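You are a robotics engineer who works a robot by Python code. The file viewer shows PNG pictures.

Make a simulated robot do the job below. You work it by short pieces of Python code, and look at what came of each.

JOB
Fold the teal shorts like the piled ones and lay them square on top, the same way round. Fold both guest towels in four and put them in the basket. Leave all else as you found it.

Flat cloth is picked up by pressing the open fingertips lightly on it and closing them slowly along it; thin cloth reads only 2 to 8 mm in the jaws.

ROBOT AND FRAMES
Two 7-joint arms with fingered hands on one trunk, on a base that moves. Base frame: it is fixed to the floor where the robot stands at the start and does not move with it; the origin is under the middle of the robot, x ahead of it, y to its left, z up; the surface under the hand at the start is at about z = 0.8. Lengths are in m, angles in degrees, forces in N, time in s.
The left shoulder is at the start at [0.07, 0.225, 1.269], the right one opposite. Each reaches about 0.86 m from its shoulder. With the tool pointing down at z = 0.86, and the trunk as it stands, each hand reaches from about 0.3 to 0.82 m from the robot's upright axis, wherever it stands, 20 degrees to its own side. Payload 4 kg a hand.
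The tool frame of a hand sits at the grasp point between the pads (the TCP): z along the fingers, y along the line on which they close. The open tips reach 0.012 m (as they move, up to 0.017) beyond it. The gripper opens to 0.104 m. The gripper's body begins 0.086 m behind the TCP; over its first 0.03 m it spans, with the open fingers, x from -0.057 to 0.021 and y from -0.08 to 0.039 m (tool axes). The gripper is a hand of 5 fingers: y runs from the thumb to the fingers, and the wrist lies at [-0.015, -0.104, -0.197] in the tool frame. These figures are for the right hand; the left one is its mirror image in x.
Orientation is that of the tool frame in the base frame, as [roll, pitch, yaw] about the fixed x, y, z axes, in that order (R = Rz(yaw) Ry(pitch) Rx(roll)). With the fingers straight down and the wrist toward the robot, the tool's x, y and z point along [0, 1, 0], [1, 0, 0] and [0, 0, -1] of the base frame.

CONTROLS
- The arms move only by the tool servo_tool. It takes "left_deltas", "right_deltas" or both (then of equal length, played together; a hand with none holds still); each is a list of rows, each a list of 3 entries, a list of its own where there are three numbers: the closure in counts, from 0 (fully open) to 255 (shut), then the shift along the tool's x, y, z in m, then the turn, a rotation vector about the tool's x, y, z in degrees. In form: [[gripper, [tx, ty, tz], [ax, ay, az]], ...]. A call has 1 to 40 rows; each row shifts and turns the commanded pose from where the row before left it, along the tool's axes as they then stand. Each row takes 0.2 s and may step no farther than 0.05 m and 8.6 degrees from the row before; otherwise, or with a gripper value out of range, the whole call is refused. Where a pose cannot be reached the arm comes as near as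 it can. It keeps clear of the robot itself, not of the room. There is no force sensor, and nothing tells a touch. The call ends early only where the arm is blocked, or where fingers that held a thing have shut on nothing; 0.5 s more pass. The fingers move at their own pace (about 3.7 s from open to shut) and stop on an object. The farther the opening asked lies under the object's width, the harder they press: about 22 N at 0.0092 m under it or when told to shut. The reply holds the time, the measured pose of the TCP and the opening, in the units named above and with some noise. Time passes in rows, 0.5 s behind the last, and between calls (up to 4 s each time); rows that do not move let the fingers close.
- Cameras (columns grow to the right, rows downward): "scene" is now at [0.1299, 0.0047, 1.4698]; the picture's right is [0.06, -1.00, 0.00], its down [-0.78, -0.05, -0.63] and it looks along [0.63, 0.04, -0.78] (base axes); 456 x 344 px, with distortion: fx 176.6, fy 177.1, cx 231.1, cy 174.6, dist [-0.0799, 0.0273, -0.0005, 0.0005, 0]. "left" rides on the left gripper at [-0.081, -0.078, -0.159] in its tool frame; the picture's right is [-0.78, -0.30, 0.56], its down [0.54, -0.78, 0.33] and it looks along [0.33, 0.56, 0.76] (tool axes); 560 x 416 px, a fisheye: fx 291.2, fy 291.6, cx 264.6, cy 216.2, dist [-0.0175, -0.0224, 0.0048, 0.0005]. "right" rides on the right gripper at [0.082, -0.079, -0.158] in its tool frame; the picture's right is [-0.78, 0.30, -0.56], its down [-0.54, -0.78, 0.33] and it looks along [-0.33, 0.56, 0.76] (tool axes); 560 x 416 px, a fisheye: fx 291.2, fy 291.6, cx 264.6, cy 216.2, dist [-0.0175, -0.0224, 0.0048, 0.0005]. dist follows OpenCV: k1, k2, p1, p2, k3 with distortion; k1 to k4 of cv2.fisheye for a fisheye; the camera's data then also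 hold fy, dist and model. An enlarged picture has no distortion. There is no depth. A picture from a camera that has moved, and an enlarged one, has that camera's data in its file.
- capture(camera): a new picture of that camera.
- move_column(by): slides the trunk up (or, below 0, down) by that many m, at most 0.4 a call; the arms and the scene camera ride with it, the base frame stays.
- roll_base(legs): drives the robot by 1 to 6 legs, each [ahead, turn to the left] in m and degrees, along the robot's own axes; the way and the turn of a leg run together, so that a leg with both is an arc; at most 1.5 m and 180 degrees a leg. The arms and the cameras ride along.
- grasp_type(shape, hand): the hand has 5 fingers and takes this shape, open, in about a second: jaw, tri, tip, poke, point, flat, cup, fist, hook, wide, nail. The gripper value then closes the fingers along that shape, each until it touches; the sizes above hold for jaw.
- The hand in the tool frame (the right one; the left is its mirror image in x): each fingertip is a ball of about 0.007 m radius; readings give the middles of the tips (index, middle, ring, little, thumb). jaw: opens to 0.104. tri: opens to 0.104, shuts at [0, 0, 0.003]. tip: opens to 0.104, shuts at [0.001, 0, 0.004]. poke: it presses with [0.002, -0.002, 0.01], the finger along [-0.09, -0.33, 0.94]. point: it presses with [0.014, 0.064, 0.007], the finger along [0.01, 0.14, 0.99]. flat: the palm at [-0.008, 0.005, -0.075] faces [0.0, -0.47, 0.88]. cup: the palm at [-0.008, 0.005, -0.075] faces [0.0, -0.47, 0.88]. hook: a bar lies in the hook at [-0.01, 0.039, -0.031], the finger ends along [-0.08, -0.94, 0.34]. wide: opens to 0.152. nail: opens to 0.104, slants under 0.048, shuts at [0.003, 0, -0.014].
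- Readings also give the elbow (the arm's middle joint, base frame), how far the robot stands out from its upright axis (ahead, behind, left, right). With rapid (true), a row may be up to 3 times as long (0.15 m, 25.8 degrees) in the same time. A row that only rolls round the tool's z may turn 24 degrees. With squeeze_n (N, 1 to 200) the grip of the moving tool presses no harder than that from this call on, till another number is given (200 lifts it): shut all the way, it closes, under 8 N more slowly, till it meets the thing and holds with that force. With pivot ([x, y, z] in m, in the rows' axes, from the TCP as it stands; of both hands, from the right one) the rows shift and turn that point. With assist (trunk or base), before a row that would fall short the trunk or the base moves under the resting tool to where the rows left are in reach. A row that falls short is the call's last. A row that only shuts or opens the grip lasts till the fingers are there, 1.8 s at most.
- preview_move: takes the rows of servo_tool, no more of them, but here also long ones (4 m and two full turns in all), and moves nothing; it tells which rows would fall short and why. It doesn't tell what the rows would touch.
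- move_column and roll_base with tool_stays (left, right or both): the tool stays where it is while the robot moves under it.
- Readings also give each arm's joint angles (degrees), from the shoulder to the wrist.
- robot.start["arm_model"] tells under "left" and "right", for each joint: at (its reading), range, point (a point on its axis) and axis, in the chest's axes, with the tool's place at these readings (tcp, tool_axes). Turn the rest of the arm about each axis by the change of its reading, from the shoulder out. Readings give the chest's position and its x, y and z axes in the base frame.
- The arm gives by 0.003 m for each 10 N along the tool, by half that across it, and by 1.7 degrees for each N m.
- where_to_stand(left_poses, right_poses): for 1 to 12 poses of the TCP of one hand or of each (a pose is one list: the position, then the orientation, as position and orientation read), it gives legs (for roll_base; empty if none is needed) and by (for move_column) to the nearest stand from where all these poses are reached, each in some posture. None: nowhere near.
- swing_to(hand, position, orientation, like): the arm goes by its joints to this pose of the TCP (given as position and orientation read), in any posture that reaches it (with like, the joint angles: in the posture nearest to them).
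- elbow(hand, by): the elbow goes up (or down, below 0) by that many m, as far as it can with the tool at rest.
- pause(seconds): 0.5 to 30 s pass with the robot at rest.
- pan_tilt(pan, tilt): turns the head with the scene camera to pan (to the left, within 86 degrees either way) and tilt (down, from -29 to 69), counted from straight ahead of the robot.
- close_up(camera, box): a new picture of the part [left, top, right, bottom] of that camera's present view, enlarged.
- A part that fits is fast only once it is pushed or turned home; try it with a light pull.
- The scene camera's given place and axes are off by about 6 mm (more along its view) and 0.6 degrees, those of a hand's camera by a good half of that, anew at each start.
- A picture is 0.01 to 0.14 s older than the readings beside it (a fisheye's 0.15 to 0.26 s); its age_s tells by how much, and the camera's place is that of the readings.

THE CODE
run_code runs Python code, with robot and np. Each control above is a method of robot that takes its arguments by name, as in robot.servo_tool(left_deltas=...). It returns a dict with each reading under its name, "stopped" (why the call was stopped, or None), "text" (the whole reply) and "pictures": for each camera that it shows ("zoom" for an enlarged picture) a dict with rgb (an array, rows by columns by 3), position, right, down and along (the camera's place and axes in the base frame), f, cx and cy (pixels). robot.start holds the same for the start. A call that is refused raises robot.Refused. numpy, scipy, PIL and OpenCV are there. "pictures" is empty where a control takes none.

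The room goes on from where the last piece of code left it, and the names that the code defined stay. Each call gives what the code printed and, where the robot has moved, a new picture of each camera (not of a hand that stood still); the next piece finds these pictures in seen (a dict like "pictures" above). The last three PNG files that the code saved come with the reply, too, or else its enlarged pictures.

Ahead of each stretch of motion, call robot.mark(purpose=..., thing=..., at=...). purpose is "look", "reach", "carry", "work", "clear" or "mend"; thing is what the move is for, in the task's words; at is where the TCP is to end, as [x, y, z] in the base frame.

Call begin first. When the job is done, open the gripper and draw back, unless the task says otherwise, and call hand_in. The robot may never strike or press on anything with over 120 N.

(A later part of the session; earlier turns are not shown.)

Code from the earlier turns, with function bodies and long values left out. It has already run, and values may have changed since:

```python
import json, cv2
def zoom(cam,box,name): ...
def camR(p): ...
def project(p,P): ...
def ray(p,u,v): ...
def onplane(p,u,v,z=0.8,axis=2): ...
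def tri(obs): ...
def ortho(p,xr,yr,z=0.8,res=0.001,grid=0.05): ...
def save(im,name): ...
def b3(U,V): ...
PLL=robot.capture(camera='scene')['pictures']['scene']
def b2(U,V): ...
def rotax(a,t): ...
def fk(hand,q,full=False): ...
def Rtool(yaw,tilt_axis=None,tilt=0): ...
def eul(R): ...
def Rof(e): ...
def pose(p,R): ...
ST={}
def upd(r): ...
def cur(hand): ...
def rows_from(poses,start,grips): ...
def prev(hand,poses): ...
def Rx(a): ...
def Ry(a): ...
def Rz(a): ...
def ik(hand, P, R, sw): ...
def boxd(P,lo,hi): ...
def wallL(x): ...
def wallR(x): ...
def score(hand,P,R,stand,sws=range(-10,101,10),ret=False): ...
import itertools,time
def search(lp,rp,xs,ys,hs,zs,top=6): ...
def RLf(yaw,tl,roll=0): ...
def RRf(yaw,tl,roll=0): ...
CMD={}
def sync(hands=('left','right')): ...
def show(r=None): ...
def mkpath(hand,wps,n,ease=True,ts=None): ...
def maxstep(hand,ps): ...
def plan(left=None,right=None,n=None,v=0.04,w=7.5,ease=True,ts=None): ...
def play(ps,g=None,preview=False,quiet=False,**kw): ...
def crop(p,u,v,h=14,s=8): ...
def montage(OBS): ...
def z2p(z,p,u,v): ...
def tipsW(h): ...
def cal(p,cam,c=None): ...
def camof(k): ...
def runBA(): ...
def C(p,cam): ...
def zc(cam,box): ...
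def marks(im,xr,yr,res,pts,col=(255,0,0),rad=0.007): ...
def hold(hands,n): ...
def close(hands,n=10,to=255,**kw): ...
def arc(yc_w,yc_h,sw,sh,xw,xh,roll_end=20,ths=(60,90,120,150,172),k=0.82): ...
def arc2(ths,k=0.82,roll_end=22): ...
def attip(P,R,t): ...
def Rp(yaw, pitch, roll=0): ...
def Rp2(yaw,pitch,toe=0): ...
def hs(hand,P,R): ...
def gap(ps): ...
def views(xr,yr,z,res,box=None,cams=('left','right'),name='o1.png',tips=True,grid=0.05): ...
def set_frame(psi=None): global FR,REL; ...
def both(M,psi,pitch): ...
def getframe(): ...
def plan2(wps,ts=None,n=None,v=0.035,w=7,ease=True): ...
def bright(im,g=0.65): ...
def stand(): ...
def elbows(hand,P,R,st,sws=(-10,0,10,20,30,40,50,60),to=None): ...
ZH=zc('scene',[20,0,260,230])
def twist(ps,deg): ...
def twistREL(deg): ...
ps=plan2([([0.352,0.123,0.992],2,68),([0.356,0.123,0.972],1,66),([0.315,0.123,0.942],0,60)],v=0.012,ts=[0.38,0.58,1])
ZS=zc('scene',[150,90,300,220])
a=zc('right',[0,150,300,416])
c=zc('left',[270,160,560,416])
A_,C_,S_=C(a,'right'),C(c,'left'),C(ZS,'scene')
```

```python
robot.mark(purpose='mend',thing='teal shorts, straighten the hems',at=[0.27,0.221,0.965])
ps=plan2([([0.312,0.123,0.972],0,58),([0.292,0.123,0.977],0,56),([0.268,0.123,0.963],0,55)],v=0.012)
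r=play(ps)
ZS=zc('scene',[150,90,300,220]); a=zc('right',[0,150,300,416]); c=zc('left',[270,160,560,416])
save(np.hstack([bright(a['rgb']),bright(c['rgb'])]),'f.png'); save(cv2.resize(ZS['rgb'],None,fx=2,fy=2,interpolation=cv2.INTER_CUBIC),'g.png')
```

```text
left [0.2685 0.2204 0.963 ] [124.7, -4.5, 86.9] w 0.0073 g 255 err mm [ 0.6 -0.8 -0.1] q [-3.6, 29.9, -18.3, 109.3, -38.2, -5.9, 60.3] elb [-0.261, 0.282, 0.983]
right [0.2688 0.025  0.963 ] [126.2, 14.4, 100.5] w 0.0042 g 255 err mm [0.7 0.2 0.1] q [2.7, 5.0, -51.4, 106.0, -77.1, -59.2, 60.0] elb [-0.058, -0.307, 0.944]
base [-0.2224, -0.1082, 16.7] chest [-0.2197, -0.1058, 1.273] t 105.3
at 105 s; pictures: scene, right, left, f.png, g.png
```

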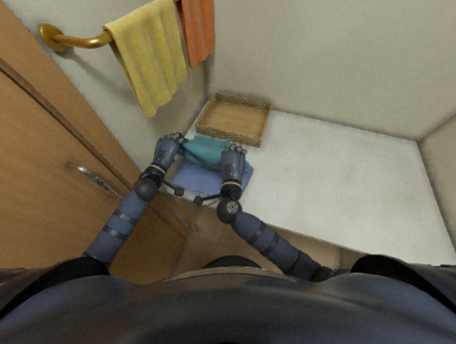

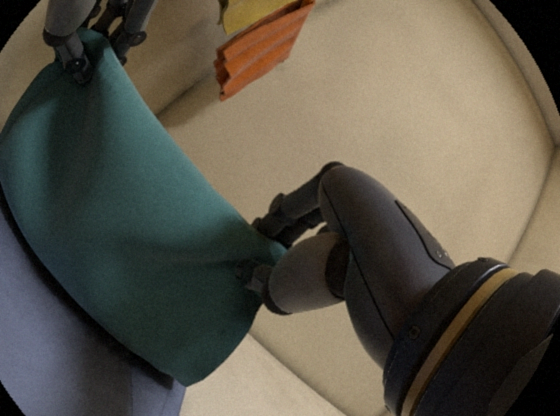

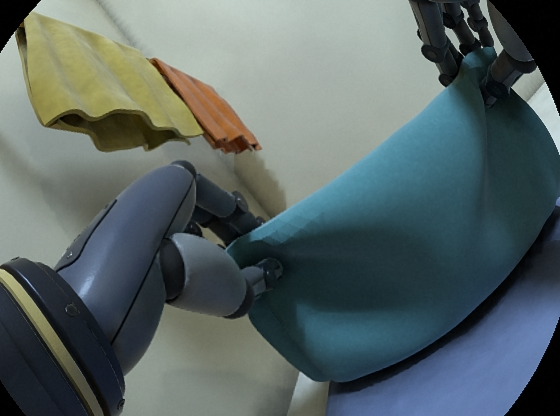

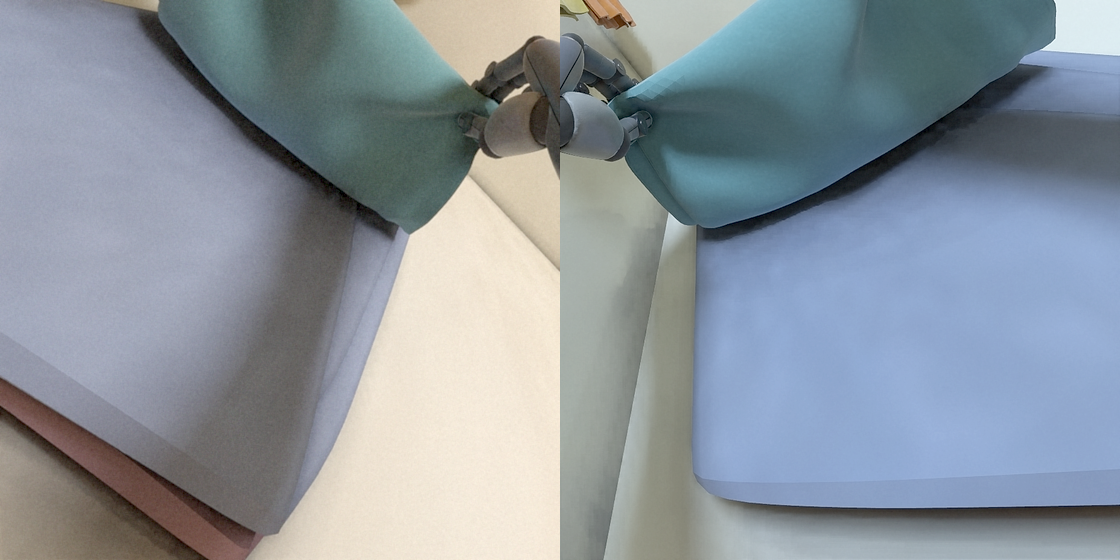

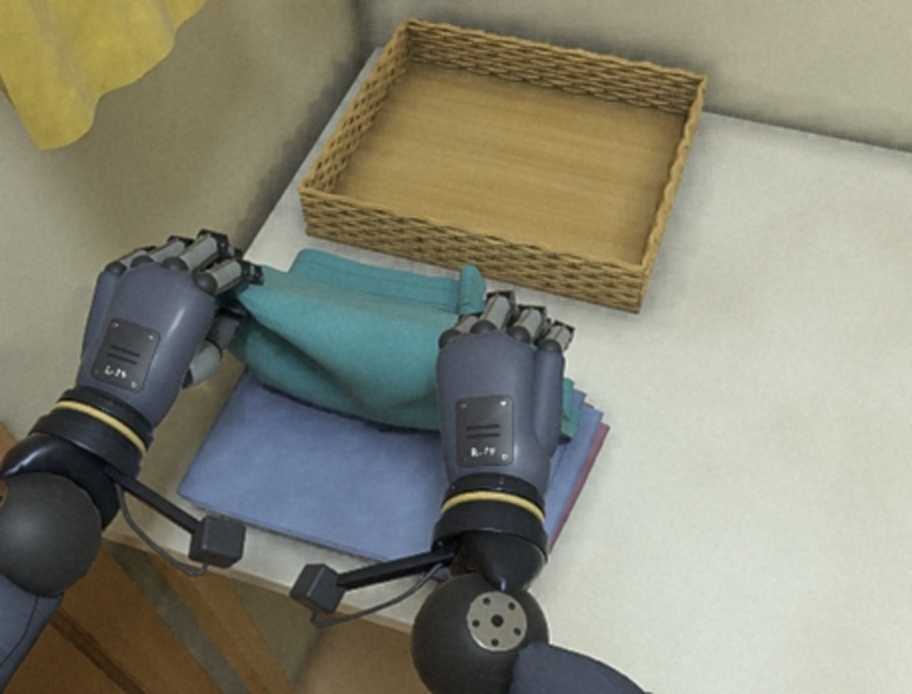

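```python
S_=C(ZS,'scene'); print('waist edge',[onplane(S_,*b2(*uv),z=0.835).round(3) for uv in [(302,250),(380,266),(455,280)]])
elbows('left',*CMD['left'],stand(),sws=(0,10,20,30,40))
for M,pi,tw in [([0.22,0.123,0.905],50,5),([0.172,0.123,0.858],45,9)]:
    P,R=both(M,-1,pi)['left']; print(M); elbows('left',P,Rz(np.radians(tw))@R,stand(),sws=(0,10,20,30,40))
```

```text
waist edge [array([0.433, 0.264, 0.835]), array([0.434, 0.187, 0.835]), array([0.436, 0.115, 0.835])]
0 [ -7.   1.   6. 109.  71. -27. -70.] E [-0.237  0.132  0.943] 
10 [ -7.   9.  -1. 109.  69. -19. -63.] E [-0.251  0.173  0.947] 
20 [ -6.  17.  -7. 109.  62. -11. -50.] E [-0.259  0.214  0.956] 
30 [ -5.  25. -13. 109.  25.  -5.  -7.] E [-0.262  0.255  0.97 ] 
40 [ -2.  32. -21. 109. -49.  -7.  73.] E [-0.259  0.294  0.989] 
[0.22, 0.123, 0.905]
0 [-15.   0.   6. 110.  74. -23. -76.] E [-0.284  0.113  0.95 ] 
10 [-16.   8.  -0. 110.  72. -15. -68.] E [-0.298  0.154  0.953] 
20 [-15.  16.  -6. 110.  59.  -7. -49.] E [-0.305  0.196  0.961] 
30 [-14.  24. -13. 110. -31.  -4.  46.] E [-0.306  0.238  0.973] 
40 [-11.  31. -20. 110. -68. -11.  89.] E [-0.301  0.278  0.99 ] 
[0.172, 0.123, 0.858]
0 [-23.  -1.   6. 110.  77. -19. -81.] E [-0.324  0.096  0.962] 
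10 [-24.   7.   0. 110.  74. -11. -72.] E [-0.337  0.137  0.965] 
20 [-23.  15.  -6. 110.  41.  -3. -33.] E [-0.345  0.18   0.972] 
30 [-22.  23. -12. 110. -67.  -7.  80.] E [-0.345  0.222  0.982] 
40 [-19.  31. -20. 110. -76. -15.  95.] E [-0.339  0.263  0.996]
at 105 s; pictures: none, as the robot has not moved
```

```python
robot.mark(purpose='carry',thing='teal shorts, onto the pile',at=[0.18,0.221,0.865])
ps=twist(plan2([([0.235,0.123,0.922],-0.5,52),([0.195,0.123,0.878],-1,47)],v=0.014),10)
play(ps,preview=True); print(gap(ps))
r=play(ps); print(ST['stands out'])
ZS=zc('scene',[150,100,300,230]); save(cv2.resize(ZS['rgb'],None,fx=2,fy=2,interpolation=cv2.INTER_CUBIC),'g.png')
a=zc('right',[0,150,300,416]); c=zc('left',[240,160,560,416])
save(np.hstack([bright(a['rgb']),bright(c['rgb'])]),'f.png')
```

```text
11 rows: every row is in reach
[0.016 0.017 0.018 0.018 0.019 0.02  0.021 0.022 0.023 0.025 0.026]
left [0.1971 0.2202 0.8785] [132.7, -4.3, 95.1] w 0.0073 g 255 err mm [ 0.5 -1.   0.4] q [-19.2, 19.6, -11.2, 110.4, -49.2, -6.5, 59.7] elb [-0.327, 0.209, 0.972]
right [0.194  0.0247 0.8781] [134.4, 12.8, 111.2] w 0.0042 g 255 err mm [ 0.6 -0.1  0.2] q [-4.7, 11.2, -56.9, 105.1, -76.9, -55.4, 68.2] elb [-0.091, -0.352, 0.946]
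base [-0.2224, -0.1082, 16.7] chest [-0.2199, -0.1062, 1.2728] t 108.0
[0.52, 0.27, 0.4, 0.34]
at 108 s; pictures: scene, right, left, g.png, f.png
```

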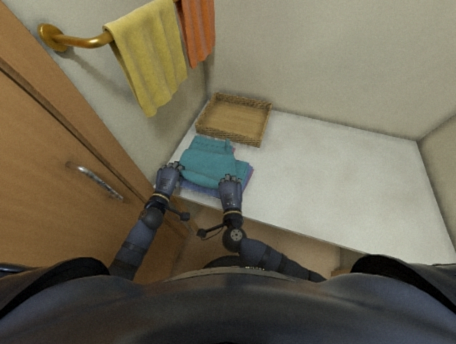

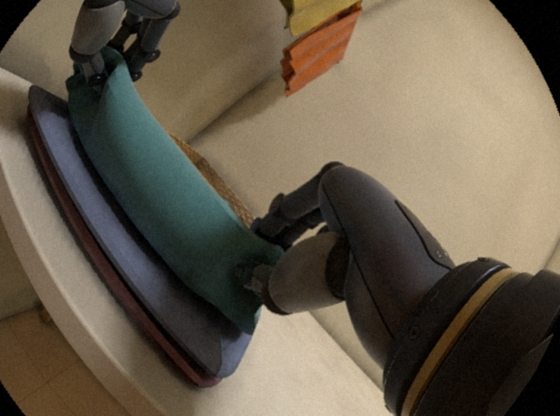

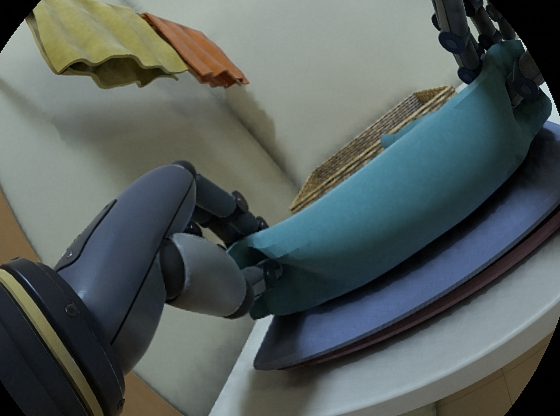

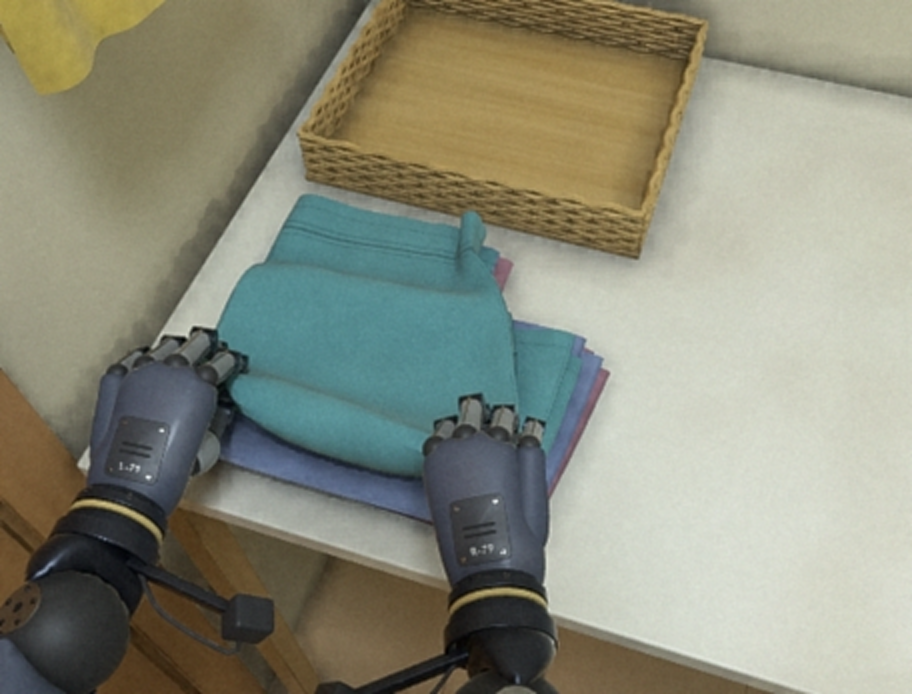

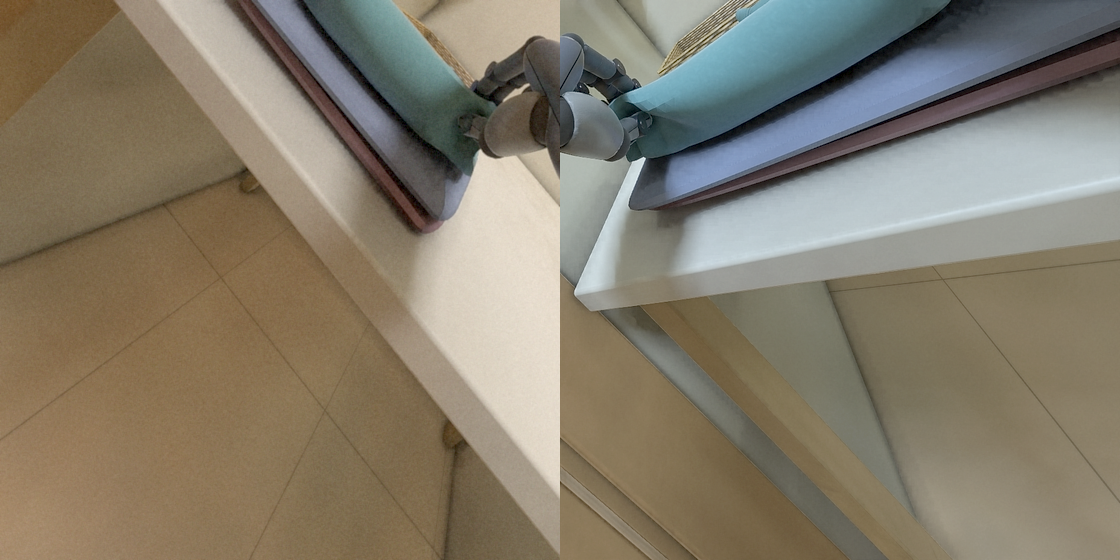

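```python
set_frame()
ps=plan2([([0.17,0.122,0.858],-1.3,-2)],v=0.008)
r=play(ps)
ZS=zc('scene',[150,100,300,230]); save(cv2.resize(ZS['rgb'],None,fx=2,fy=2,interpolation=cv2.INTER_CUBIC),'g.png')
save(ortho(C(ZS,'scene'),(0.1,0.5),(-0.1,0.35),z=0.835,res=0.0006),'o1.png')
```

```text
[0.195 0.123 0.878] -0.9573173336125513 0.19634900050675066
left [0.1729 0.2196 0.8581] [134.8, -4.2, 94.8] w 0.0073 g 255 err mm [ 0.7 -0.5  0. ] q [-23.3, 18.3, -8.9, 110.2, -50.0, -3.6, 59.2] elb [-0.347, 0.196, 0.976]
right [0.1683 0.0244 0.8581] [136.0, 12.4, 111.5] w 0.0039 g 255 err mm [0.5 0.5 0.2] q [-7.2, 10.7, -58.6, 103.3, -79.8, -56.6, 71.1] elb [-0.106, -0.354, 0.947]
base [-0.2224, -0.1082, 16.7] chest [-0.2198, -0.106, 1.2727] t 109.4
at 110 s; pictures: scene, right, left, g.png, o1.png
```

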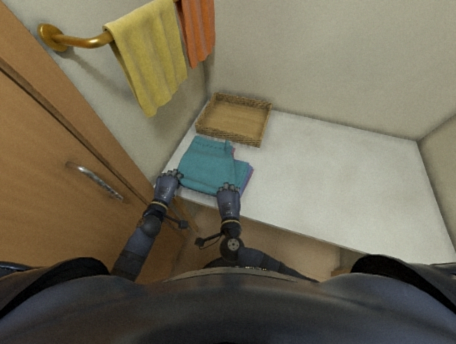

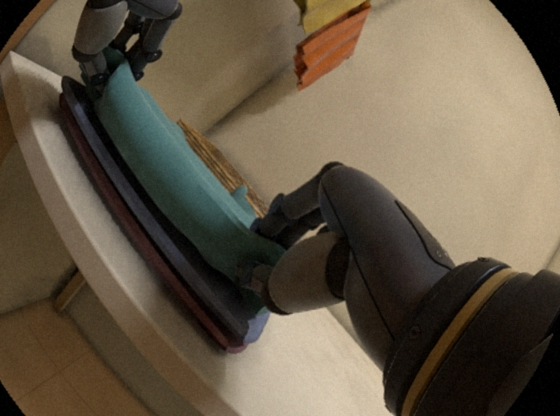

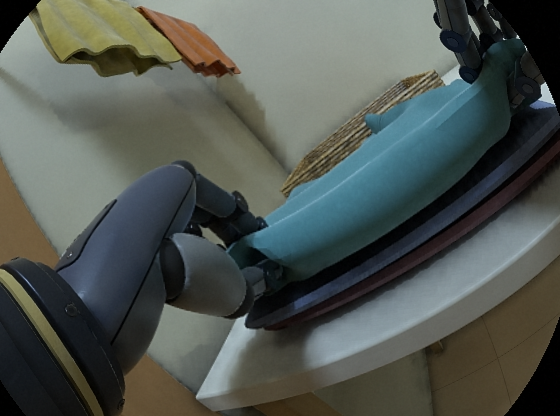

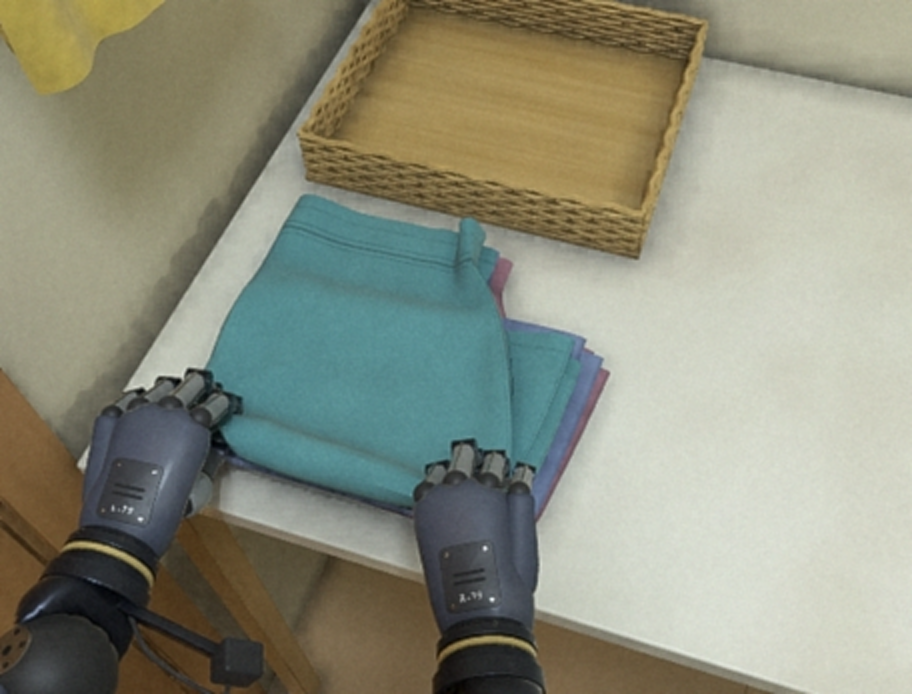

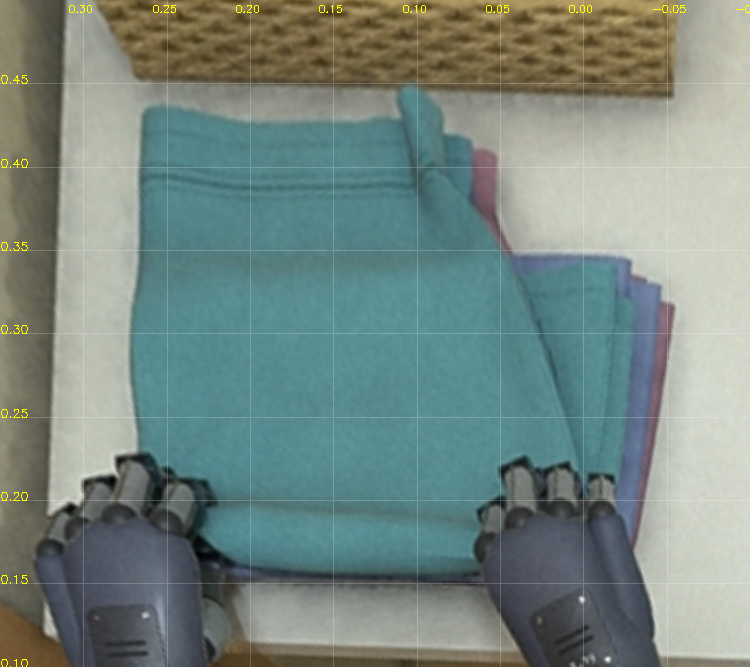

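```python
robot.mark(purpose='clear',thing='teal shorts',at=[0.12,0.21,0.90])
n=7
ps=plan2([([0.167,0.122,0.862],-1.3,-2)],n=n,ease=False); gg=np.linspace(255,150,n+1)[1:]
ps_=ps; play(ps,g={'left':gg,'right':gg},quiet=True)
ps=plan2([([0.135,0.118,0.88],-1.3,-2),([0.115,0.11,0.915],-1.3,-4)],v=0.016)
r=play(ps)
ZS=zc('scene',[150,100,300,230]); save(cv2.resize(ZS['rgb'],None,fx=2,fy=2,interpolation=cv2.INTER_CUBIC),'g.png')
save(ortho(C(ZS,'scene'),(0.1,0.5),(-0.1,0.35),z=0.835,res=0.0006),'o1.png')
```

```text
left [0.1174 0.2073 0.9152] [137.0, -4.2, 94.7] w 0.0418 g 150 err mm [ 0.2 -0.8  0.1] q [-33.5, 30.3, -11.0, 128.0, -46.0, -16.7, 61.3] elb [-0.399, 0.246, 1.023]
right [0.1133 0.012  0.9147] [137.8, 11.2, 111.6] w 0.0413 g 150 err mm [ 0.5  0.1 -0.2] q [-15.0, 10.8, -61.8, 117.3, -79.7, -61.0, 60.0] elb [-0.149, -0.366, 0.954]
base [-0.2224, -0.1082, 16.7] chest [-0.2198, -0.1062, 1.2729] t 114.3
at 114 s; pictures: scene, right, left, g.png, o1.png
```

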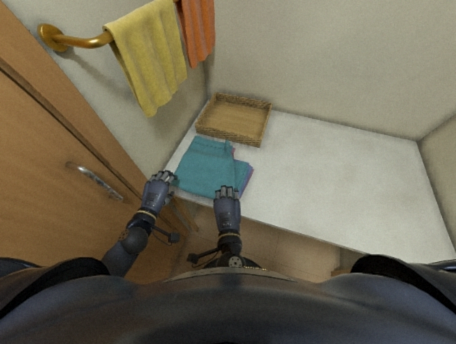

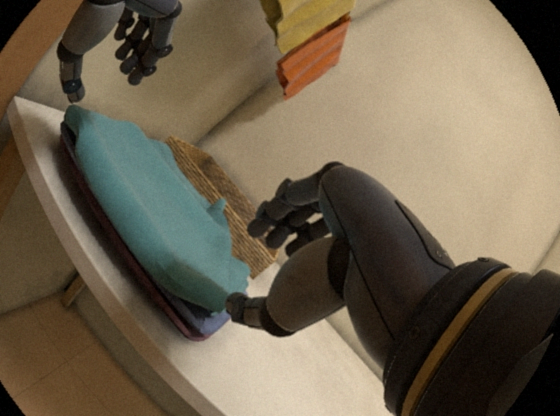

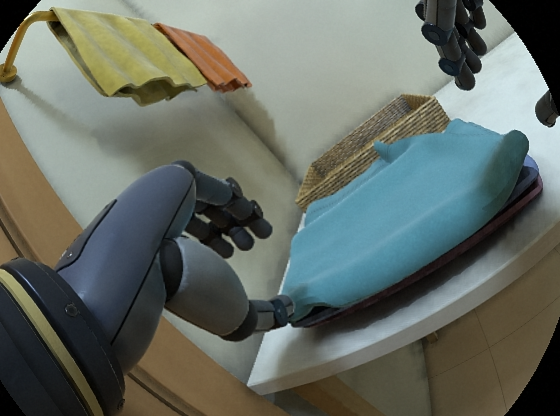

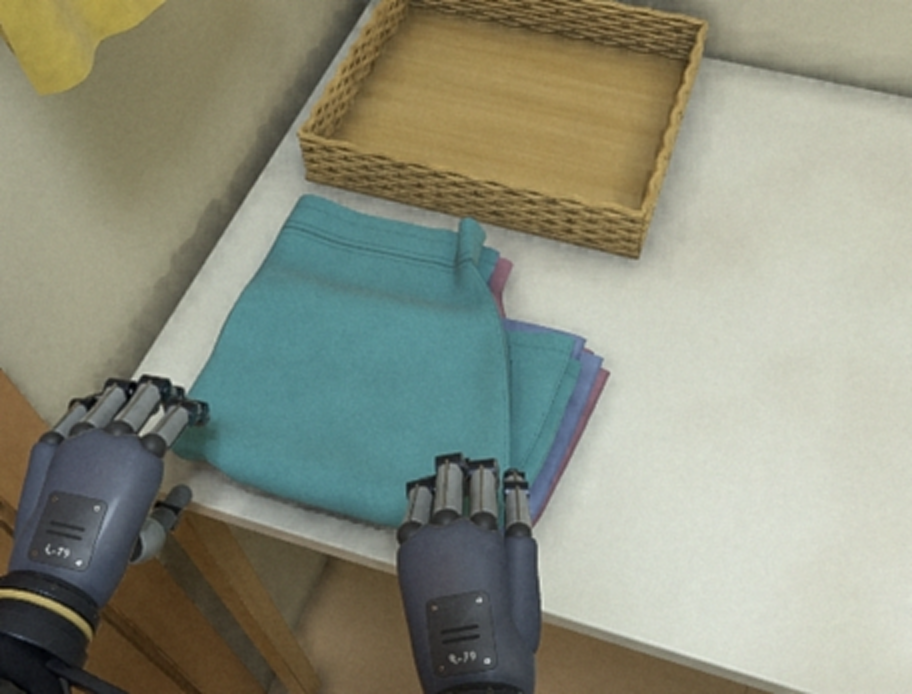

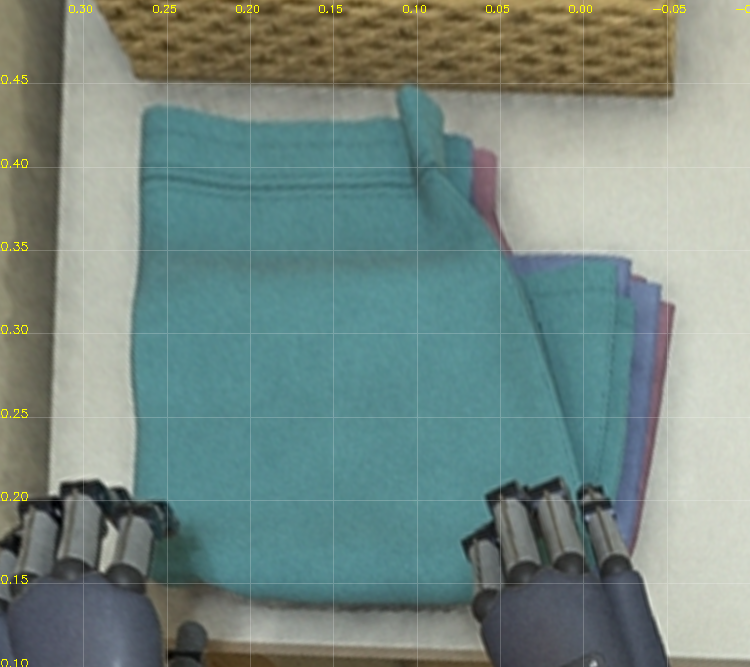

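```python
L10,R10=seen['left'],seen['right']
a=zc('right',[185,175,265,255]); c=zc('left',[345,110,435,200]); ZE=zc('scene',[210,128,250,162])
save(np.hstack([bright(a['rgb']),bright(c['rgb'])]),'f.png'); save(ZE['rgb'],'g.png')
ZT2=zc('left',[0,0,270,130]); save(ZT2['rgb'],'h.png')
```

```text
at 114 s; pictures: f.png, g.png, h.png
```

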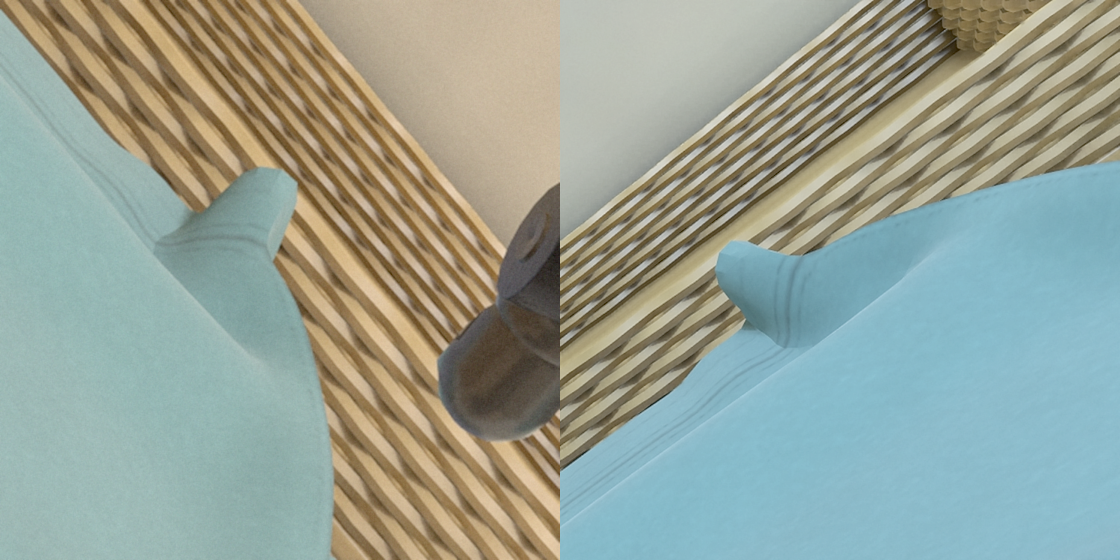

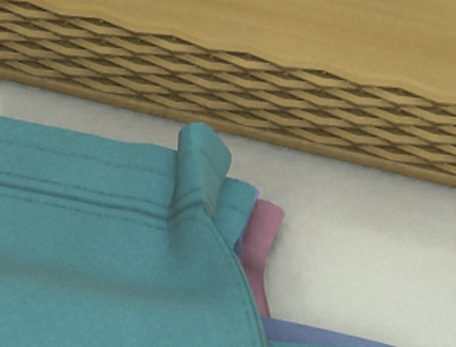

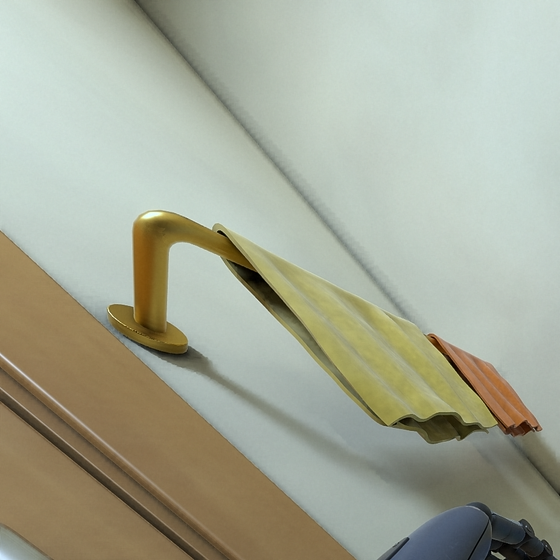

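```python
A_,C_,E_=C(a,'right'),C(c,'left'),C(ZE,'scene')
print('ear top',tri([(A_,268,168),(C_,735-560,242),(E_,195,124)]))
print('ear base left',tri([(A_,158,247),(C_,785-560,346),(E_,169,221)]))
print('yel top near',tri([(C(ZT2,'left'),215,225),(C(ZH,'scene'),*b2(310,78)),(C(PLL,'scene'),*b2(666,357))]))
print('rail bend',tri([(C(ZT2,'left'),153,228),(C(ZH,'scene'),*b2(265,130)),(C(PLL,'scene'),*b2(607,374))]))
print('flange',tri([(C(ZT2,'left'),148,328),(C(ZH,'scene'),*b2(162,117)),(C(PLL,'scene'),*b2(566,313))]))
def pk(M,psi,pitch,sep=0.185,toe=13):
    F=Rz(np.radians(psi))@Ry(np.radians(-pitch))
    return {'left':(np.array(M)+F@[0,sep/2,0],F@Rtool(90-toe)),'right':(np.array(M)+F@[0,-sep/2,0],F@Rtool(90+toe))}
def phase(frames,x,y,cz,hs_):
    best=(-99,None)
    for h in hs_:
        Rb=Rz(np.radians(h)); col=np.array([[-0.10,0.07,0],[-0.10,-0.07,0],[-0.25,0.08,0],[-0.25,-0.08,0]])@Rb.T+[x,y,0]
        m=100*(0.122-col[:,0].max())
        for f in frames:
            B=pk(*f)
            for hand in B:
                if m<best[0]: break
                m=min(m,score(hand,*B[hand],(x,y,h,cz),sws=(25,45,65)))
        if m>best[0]: best=(round(float(m),1),h)
    return best
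PH={'yel':([([0.327,0.262,1.335],89,15),([0.32,0.17,1.55],80,50)],range(20,91,10)),
    'or':([([0.61,0.255,1.335],89,15),([0.58,0.15,1.55],80,50)],range(20,91,10)),
    'b1':([([0.70,0.12,0.93],0,35),([0.63,0.12,0.835],0,35)],range(0,61,10)),
    'b2':([([0.60,0.12,0.93],0,25),([0.52,0.12,0.835],0,15)],range(0,61,10))}
res=[]
for x in (-0.05,0,0.05,0.1,0.15):
  for y in (-0.05,-0.12,-0.2,-0.28):
    for cz in (1.27,1.35,1.43):
        o={k:phase(f,x,y,cz,h) for k,(f,h) in PH.items()}
        res.append((min(v[0] for v in o.values()),x,y,cz,o))
res.sort(key=lambda t:-t[0]); print(*res[:12],sep='\n')
```

```text
ear top (array([0.41208758, 0.09569796, 0.87363984]), array([0.0032, 0.0022, 0.0011]))
ear base left (array([0.3791061 , 0.0987963 , 0.84621557]), array([0.001 , 0.0025, 0.0016]))
yel top near (array([0.21037203, 0.26043558, 1.34884834]), array([0.0041, 0.0043, 0.0015]))
rail bend (array([0.1720415 , 0.27379286, 1.33234188]), array([0.0022, 0.0044, 0.0066]))
flange (array([0.17237067, 0.35860298, 1.33190166]), array([0.0019, 0.0013, 0.0029]))
(-1.3, 0.1, -0.28, 1.35, {'yel': (-1.3, 70), 'or': (-0.8, 60), 'b1': (0.0, 30), 'b2': (4.5, 30)})
(-1.7, 0.15, -0.28, 1.35, {'yel': (-1.5, 40), 'or': (-1.7, 50), 'b1': (2.4, 30), 'b2': (2.4, 30)})
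(-2.6, 0.05, -0.2, 1.35, {'yel': (-2.6, 80), 'or': (-1.8, 50), 'b1': (2.5, 20), 'b2': (4.5, 30)})
(-3.0, 0.1, -0.2, 1.35, {'yel': (-3.0, 80), 'or': (-1.1, 50), 'b1': (2.5, 30), 'b2': (4.5, 40)})
(-3.5, 0.1, -0.2, 1.27, {'yel': (-3.5, 80), 'or': (-1.9, 50), 'b1': (2.5, 40), 'b2': (4.5, 30)})
(-3.9, 0.15, -0.28, 1.27, {'yel': (-1.8, 40), 'or': (-3.9, 60), 'b1': (2.4, 20), 'b2': (2.5, 20)})
(-5.0, 0, -0.05, 1.43, {'yel': (-5.0, 50), 'or': (-4.3, 40), 'b1': (-0.0, 10), 'b2': (4.4, 20)})
(-5.2, 0.05, -0.12, 1.35, {'yel': (-5.2, 60), 'or': (-2.0, 40), 'b1': (2.5, 20), 'b2': (4.5, 40)})
(-5.3, 0, -0.05, 1.35, {'yel': (-4.5, 20), 'or': (-5.3, 40), 'b1': (2.5, 20), 'b2': (4.5, 30)})
(-5.3, 0.05, -0.12, 1.27, {'yel': (-5.3, 30), 'or': (-5.3, 50), 'b1': (2.5, 30), 'b2': (4.5, 40)})
(-5.3, 0.15, -0.2, 1.43, {'yel': (-5.3, 60), 'or': (-1.7, 50), 'b1': (0.5, 20), 'b2': (4.2, 20)})
(-5.4, 0.1, -0.12, 1.43, {'yel': (-5.4, 60), 'or': (-2.7, 50), 'b1': (2.4, 20), 'b2': (4.5, 40)})
at 114 s; pictures: none, as the robot has not moved
```

```python
for st_ in [(0.08,-0.25,55,1.35),(0.08,-0.25,55,1.43)]:
  for f in PH['yel'][0]+PH['or'][0]:
    B=pk(*f)
    print(st_,f,[(h,)+tuple(np.round(score(h,*B[h],st_,sws=range(0,121,15),ret=True)[0:1],1))+((score(h,*B[h],st_,sws=range(0,121,15),ret=True)[1] or (0,0))[:2]) for h in B])
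```

```text
(0.08, -0.25, 55, 1.35) ([0.327, 0.262, 1.335], 89, 15) [('left', np.float64(5.3), 120, array([ 132.,   38., -107.,  121.,   72.,  -94.,   97.])), ('right', np.float64(12.7), 105, array([112.,  28., -95.,  89.,  91., -47.,  20.]))]
(0.08, -0.25, 55, 1.35) ([0.32, 0.17, 1.55], 80, 50) [('left', np.float64(-1.7), 45, array([  81.,  -23.,  -19.,  124.,  -49., -122.,  -19.])), ('right', np.float64(7.1), 60, array([ 91.,  29., -37., 115.,  50., -78.,  31.]))]
(0.08, -0.25, 55, 1.35) ([0.61, 0.255, 1.335], 89, 15) [('left', np.float64(3.3), 105, array([105., -10., -84.,  54.,  48., -97.,  77.])), ('right', np.float64(1.2), 0, array([ 89.,  11.,  -3.,  31.,  43., -84., -49.]))]
(0.08, -0.25, 55, 1.35) ([0.58, 0.15, 1.55], 80, 50) [('left', np.float64(2.0), 120, array([ 121.,  -10.,  -78.,   72.,   27., -107.,   66.])), ('right', np.float64(13.5), 30, array([ 85.,  46., -30.,  83.,  81., -60., -13.]))]
(0.08, -0.25, 55, 1.43) ([0.327, 0.262, 1.335], 89, 15) [('left', np.float64(4.3), 120, array([ 124.,   37., -113.,  127.,   62.,  -91.,  107.])), ('right', np.float64(12.5), 90, array([ 93.,  29., -82.,  94.,  72., -52.,  23.]))]
(0.08, -0.25, 55, 1.43) ([0.32, 0.17, 1.55], 80, 50) [('left', np.float64(-1.1), 30, array([  61.,  -27.,  -25.,  135.,  -57., -113.,  -20.])), ('right', np.float64(4.6), 30, array([ 66.,  10., -19., 126.,  33., -90.,  13.]))]
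(0.08, -0.25, 55, 1.43) ([0.61, 0.255, 1.335], 89, 15) [('left', np.float64(3.9), 105, array([ 98.,  -8., -89.,  61.,  46., -94.,  84.])), ('right', np.float64(2.6), 0, array([ 77.,  11.,  -1.,  41.,  43., -82., -50.]))]
(0.08, -0.25, 55, 1.43) ([0.58, 0.15, 1.55], 80, 50) [('left', np.float64(1.2), 120, array([ 115.,   -9.,  -84.,   82.,   26., -110.,   76.])), ('right', np.float64(12.8), 30, array([ 68.,  46., -20.,  93.,  77., -56., -15.]))]
at 114 s; pictures: none, as the robot has not moved
```

```python
def pk(M,psi,pitch,sep=0.185,toeL=13,toeR=13):
    F=Rz(np.radians(psi))@Ry(np.radians(-pitch))
    return {'left':(np.array(M)+F@[0,sep/2,0],F@Rtool(90-toeL)),'right':(np.array(M)+F@[0,-sep/2,0],F@Rtool(90+toeR))}
def colm(x,y,h):
    col=np.array([[-0.10,0.07,0],[-0.10,-0.07,0],[-0.25,0.08,0],[-0.25,-0.08,0]])@Rz(np.radians(h)).T+[x,y,0]; return 100*(0.122-col[:,0].max())
def scan(frames,xs,ys,hs_,czs,sws,top=8):
    res=[]; Bs=[pk(*f) for f in frames]
    for st_ in itertools.product(xs,ys,hs_,czs):
        m=colm(*st_[:3])
        for B in Bs:
            for hand in B:
                if m>0: m=min(m,score(hand,*B[hand],st_,sws=sws))
        if m>0: res.append((round(float(m),1),np.round(st_,2).tolist()))
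    res.sort(reverse=True); return res[:top]
for name,M in (('yel',[0.327,0.26,1.335]),('or',[0.61,0.254,1.335])):
    for sws in ((30,50,70),(70,90,110)):
        fr=[(M,89,20,0.175,18,8),(np.array(M)+[0,-0.03,0.08],89,35,0.175,18,8)]
        print(name,sws,scan(fr,np.arange(-0.2,0.21,0.05),np.arange(-0.45,0.0,0.05),range(20,91,10),[1.36,1.43],sws))
```

```text
yel (30, 50, 70) [(5.3, [-0.0, -0.4, 70.0, 1.43]), (4.9, [-0.05, -0.4, 70.0, 1.43]), (4.8, [-0.0, -0.4, 70.0, 1.36]), (4.6, [-0.0, -0.4, 60.0, 1.43]), (4.4, [-0.0, -0.45, 70.0, 1.43]), (4.2, [-0.05, -0.4, 70.0, 1.36]), (4.1, [-0.05, -0.35, 70.0, 1.43]), (4.0, [0.05, -0.4, 70.0, 1.43])]
yel (70, 90, 110) [(7.7, [-0.0, -0.4, 70.0, 1.43]), (7.6, [-0.0, -0.4, 70.0, 1.36]), (6.1, [0.05, -0.4, 60.0, 1.43]), (6.0, [-0.05, -0.35, 70.0, 1.43]), (6.0, [-0.05, -0.4, 70.0, 1.43]), (5.8, [-0.05, -0.35, 70.0, 1.36]), (5.7, [-0.05, -0.4, 70.0, 1.36]), (5.6, [0.05, -0.4, 60.0, 1.36])]
or (30, 50, 70) [(1.3, [0.1, -0.25, 50.0, 1.43]), (1.1, [0.1, -0.25, 50.0, 1.36]), (1.1, [0.1, -0.3, 60.0, 1.43]), (1.0, [0.05, -0.25, 50.0, 1.43]), (0.9, [0.05, -0.2, 50.0, 1.43]), (0.8, [0.1, -0.3, 60.0, 1.36]), (0.8, [0.1, -0.3, 50.0, 1.43]), (0.8, [0.1, -0.35, 60.0, 1.43])]
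or (70, 90, 110) [(1.9, [0.05, -0.2, 50.0, 1.36]), (1.8, [0.05, -0.2, 50.0, 1.43]), (1.7, [0.1, -0.25, 50.0, 1.43]), (1.6, [0.1, -0.25, 50.0, 1.36]), (1.1, [0.1, -0.2, 60.0, 1.43]), (1.1, [0.1, -0.25, 60.0, 1.43]), (1.1, [0.1, -0.25, 60.0, 1.36]), (1.1, [0.1, -0.3, 60.0, 1.43])]
at 114 s; pictures: none, as the robot has not moved
```

```python
xs=np.arange(0.0,0.17,0.04); ys=np.arange(-0.38,-0.17,0.04)
for pitch,tl,tr,sep in [(20,18,8,0.175),(30,18,8,0.175),(20,28,0,0.175),(30,28,0,0.175),(25,30,0,0.16),(40,20,5,0.175)]:
    out={}
    for name,M in (('yel',[0.327,0.26,1.335]),('or',[0.607,0.254,1.335])):
        fr=[(M,89,pitch,sep,tl,tr),(np.array(M)+[0,-0.015,0.04],89,pitch+5,sep,tl,tr)]
        out[name]=scan(fr,xs,ys,range(40,91,5),[1.36,1.43],(40,60,80),top=1000)
    best=[]
    for m,s_ in out['or']:
        c_=[(m2,s2[2]) for m2,s2 in out['yel'] if s2[:2]==s_[:2] and s2[3]==s_[3]]
        if c_: best.append((min(m,c_[0][0]),m,s_,c_[0]))
    best.sort(reverse=True); print(pitch,tl,tr,sep,'or best',out['or'][:1],'common',best[:3])
```

```text
20 18 8 0.175 or best [(3.0, [0.08, -0.26, 55.0, 1.43])] common [(1.1, 1.1, [0.04, -0.26, 55.0, 1.43], (2.1, 85.0)), (1.0, 1.7, [0.08, -0.3, 60.0, 1.43], (1.0, 70.0)), (1.0, 1.6, [0.08, -0.3, 55.0, 1.43], (1.0, 70.0))]
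30 18 8 0.175 or best [(3.6, [0.08, -0.3, 55.0, 1.43])] common [(2.0, 2.0, [0.08, -0.34, 60.0, 1.43], (2.1, 65.0)), (1.6, 1.6, [0.04, -0.26, 50.0, 1.43], (2.1, 85.0)), (1.4, 3.6, [0.08, -0.3, 55.0, 1.43], (1.4, 65.0))]
20 28 0 0.175 or best [(4.0, [0.08, -0.26, 55.0, 1.43])] common [(2.1, 3.3, [0.04, -0.22, 50.0, 1.43], (2.1, 85.0)), (2.1, 2.8, [0.08, -0.3, 55.0, 1.43], (2.1, 65.0)), (2.1, 2.5, [0.08, -0.3, 60.0, 1.43], (2.1, 65.0))]
30 28 0 0.175 or best [(4.2, [0.08, -0.3, 55.0, 1.43])] common [(2.9, 2.9, [0.08, -0.34, 60.0, 1.43], (3.3, 55.0)), (2.9, 2.9, [0.04, -0.26, 50.0, 1.43], (3.0, 80.0)), (2.3, 2.3, [0.08, -0.34, 60.0, 1.36], (3.0, 60.0))]
25 30 0 0.16 or best [(4.2, [0.08, -0.3, 55.0, 1.43])] common [(2.5, 2.5, [0.08, -0.34, 60.0, 1.43], (3.8, 55.0)), (2.5, 2.5, [0.04, -0.26, 50.0, 1.43], (3.0, 80.0)), (2.2, 4.2, [0.08, -0.3, 55.0, 1.43], (2.2, 60.0))]
40 20 5 0.175 or best [(3.8, [0.08, -0.3, 55.0, 1.43])] common [(3.1, 3.1, [0.04, -0.26, 50.0, 1.43], (3.7, 70.0)), (2.9, 3.8, [0.08, -0.3, 55.0, 1.43], (2.9, 60.0)), (2.9, 3.5, [0.08, -0.3, 50.0, 1.43], (2.9, 60.0))]
at 114 s; pictures: none, as the robot has not moved
```

```python
Re=Rp2(135,12)
W=[([0.27,0.07,0.925],Rp2(125,28)),([0.385,0.135,0.895],Re),([0.402,0.138,0.859],Re)]
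ps=plan(right=W,v=0.035); play(ps,preview=True); print(gap(ps))
robot.mark(purpose='mend',thing='teal shorts, smooth the curled waistband corner',at=[0.402,0.08,0.85])
if gap(ps).min()>0.005:
    r=play(ps,g={'right':245}); print(tipsW('right').round(3))
    ZE=zc('scene',[195,110,275,170]); save(ZE['rgb'],'g.png')
```

```text
13 rows: every row is in reach
[0.02  0.017 0.024 0.042 0.069 0.1   0.102 0.101 0.106 0.108 0.115 0.115
 0.114]
left [0.1177 0.2077 0.9149] [137.0, -4.2, 94.7] w 0.0418 g 150 err mm [ 0.5 -0.4 -0.2] q [-33.5, 30.3, -11.0, 128.0, -45.9, -16.6, 61.3] elb [-0.399, 0.246, 1.023]
right [0.4032 0.138  0.8595] [168.0, 0.1, 135.1] w 0.004 g 245 err mm [1.2 0.  0.5] q [42.3, 0.7, -47.4, 60.9, 18.2, -44.1, 15.8] elb [0.131, -0.226, 1.038]
base [-0.2224, -0.1082, 16.7] chest [-0.2196, -0.1056, 1.2726] t 117.4
[[0.405 0.149 0.857]
 [0.418 0.138 0.858]
 [0.429 0.124 0.861]
 [0.44  0.113 0.874]
 [0.397 0.131 0.854]]
at 117 s; pictures: scene, right, g.png
```

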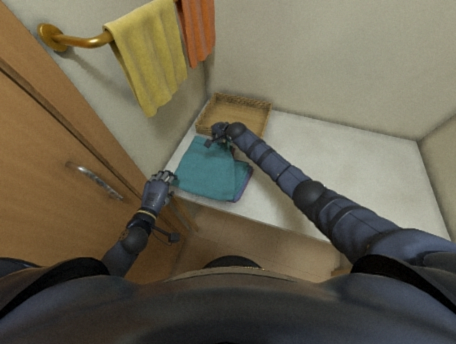

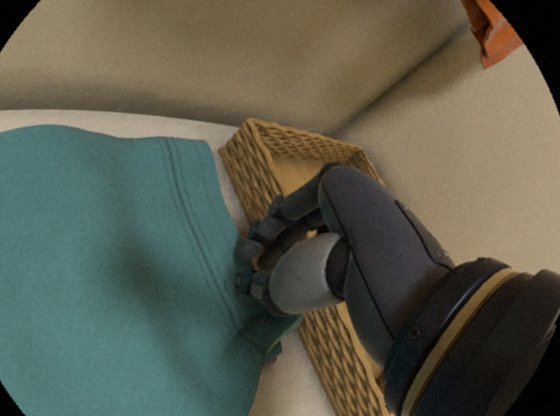

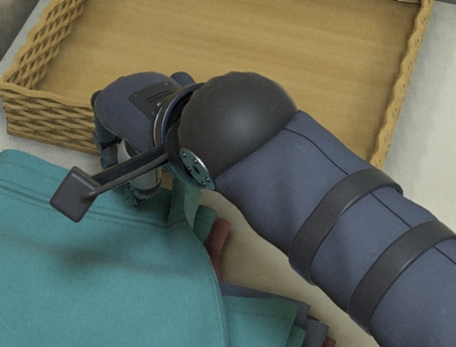

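```python
r=play(plan(right=[([0.403,0.10,0.856],Re),([0.403,0.084,0.849],Re),([0.403,0.081,0.843],Re)],v=0.01))
ZE=zc('scene',[195,110,275,170]); save(ZE['rgb'],'h.png')
r=play(plan(right=[([0.40,0.075,0.875],Re),([0.37,0.03,0.91],Rp2(135,20))],v=0.025))
ZE=zc('scene',[170,110,270,200]); save(ZE['rgb'],'g.png')
```

```text
left [0.1167 0.2077 0.9153] [136.9, -4.2, 94.7] w 0.0418 g 150 err mm [-0.5 -0.4  0.2] q [-33.5, 30.3, -11.0, 127.9, -46.0, -16.6, 61.3] elb [-0.399, 0.246, 1.023]
right [0.403  0.0829 0.848 ] [167.6, 0.0, 135.1] w 0.0059 g 245 err mm [0.  1.9 5. ] q [37.6, 8.8, -46.1, 69.7, 21.5, -44.0, 13.5] elb [0.124, -0.277, 1.021]
base [-0.2224, -0.1082, 16.7] chest [-0.2211, -0.1058, 1.2727] t 119.5
left [0.1176 0.2074 0.9152] [137.0, -4.2, 94.6] w 0.0418 g 150 err mm [ 0.4 -0.7  0.1] q [-33.5, 30.3, -11.0, 128.0, -45.9, -16.6, 61.3] elb [-0.399, 0.246, 1.023]
right [0.3706 0.0297 0.9104] [159.9, -0.1, 134.8] w 0.005 g 245 err mm [ 0.6 -0.3  0.4] q [28.3, 20.1, -41.5, 95.6, 18.3, -48.3, 18.1] elb [0.095, -0.353, 1.003]
base [-0.2224, -0.1082, 16.7] chest [-0.2198, -0.1061, 1.2726] t 121.2
at 121 s; pictures: scene, right, h.png, g.png
```

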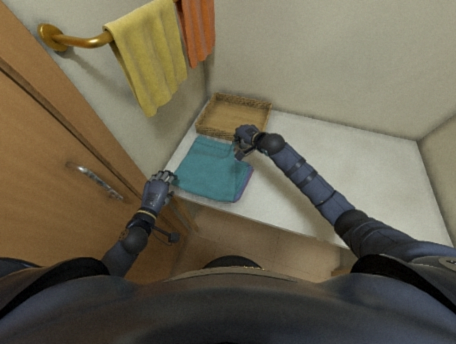

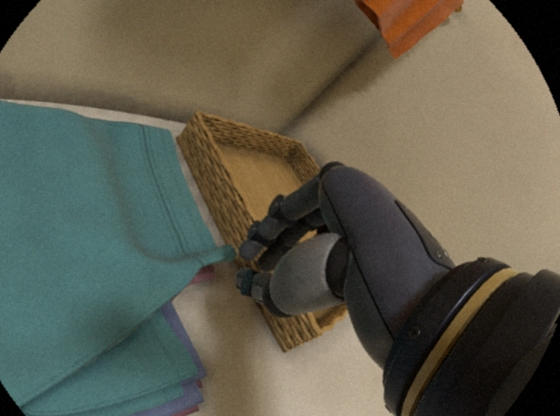

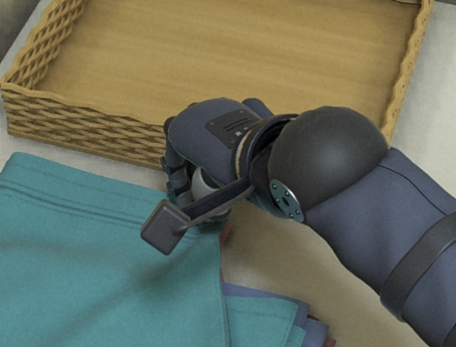

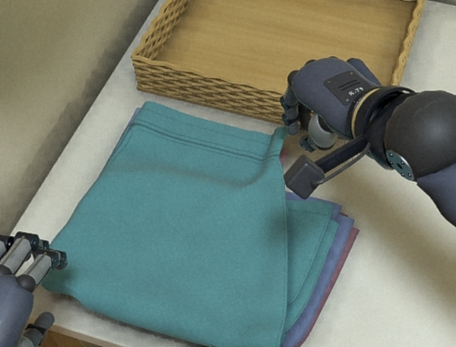

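```python
a=zc('right',[165,205,265,305]); ZE2=zc('scene',[215,128,255,162]); save(bright(a['rgb']),'f.png'); save(ZE2['rgb'],'h.png')
ZS=zc('scene',[160,115,270,210])
save(np.hstack([ortho(C(ZS,'scene'),(0.1,0.5),(-0.1,0.35),z=0.835,res=0.0006),ortho(C(seen['right'],'right'),(0.1,0.5),(-0.1,0.35),z=0.835,res=0.0006)]),'o1.png')
```

```text
at 121 s; pictures: f.png, h.png, o1.png
```

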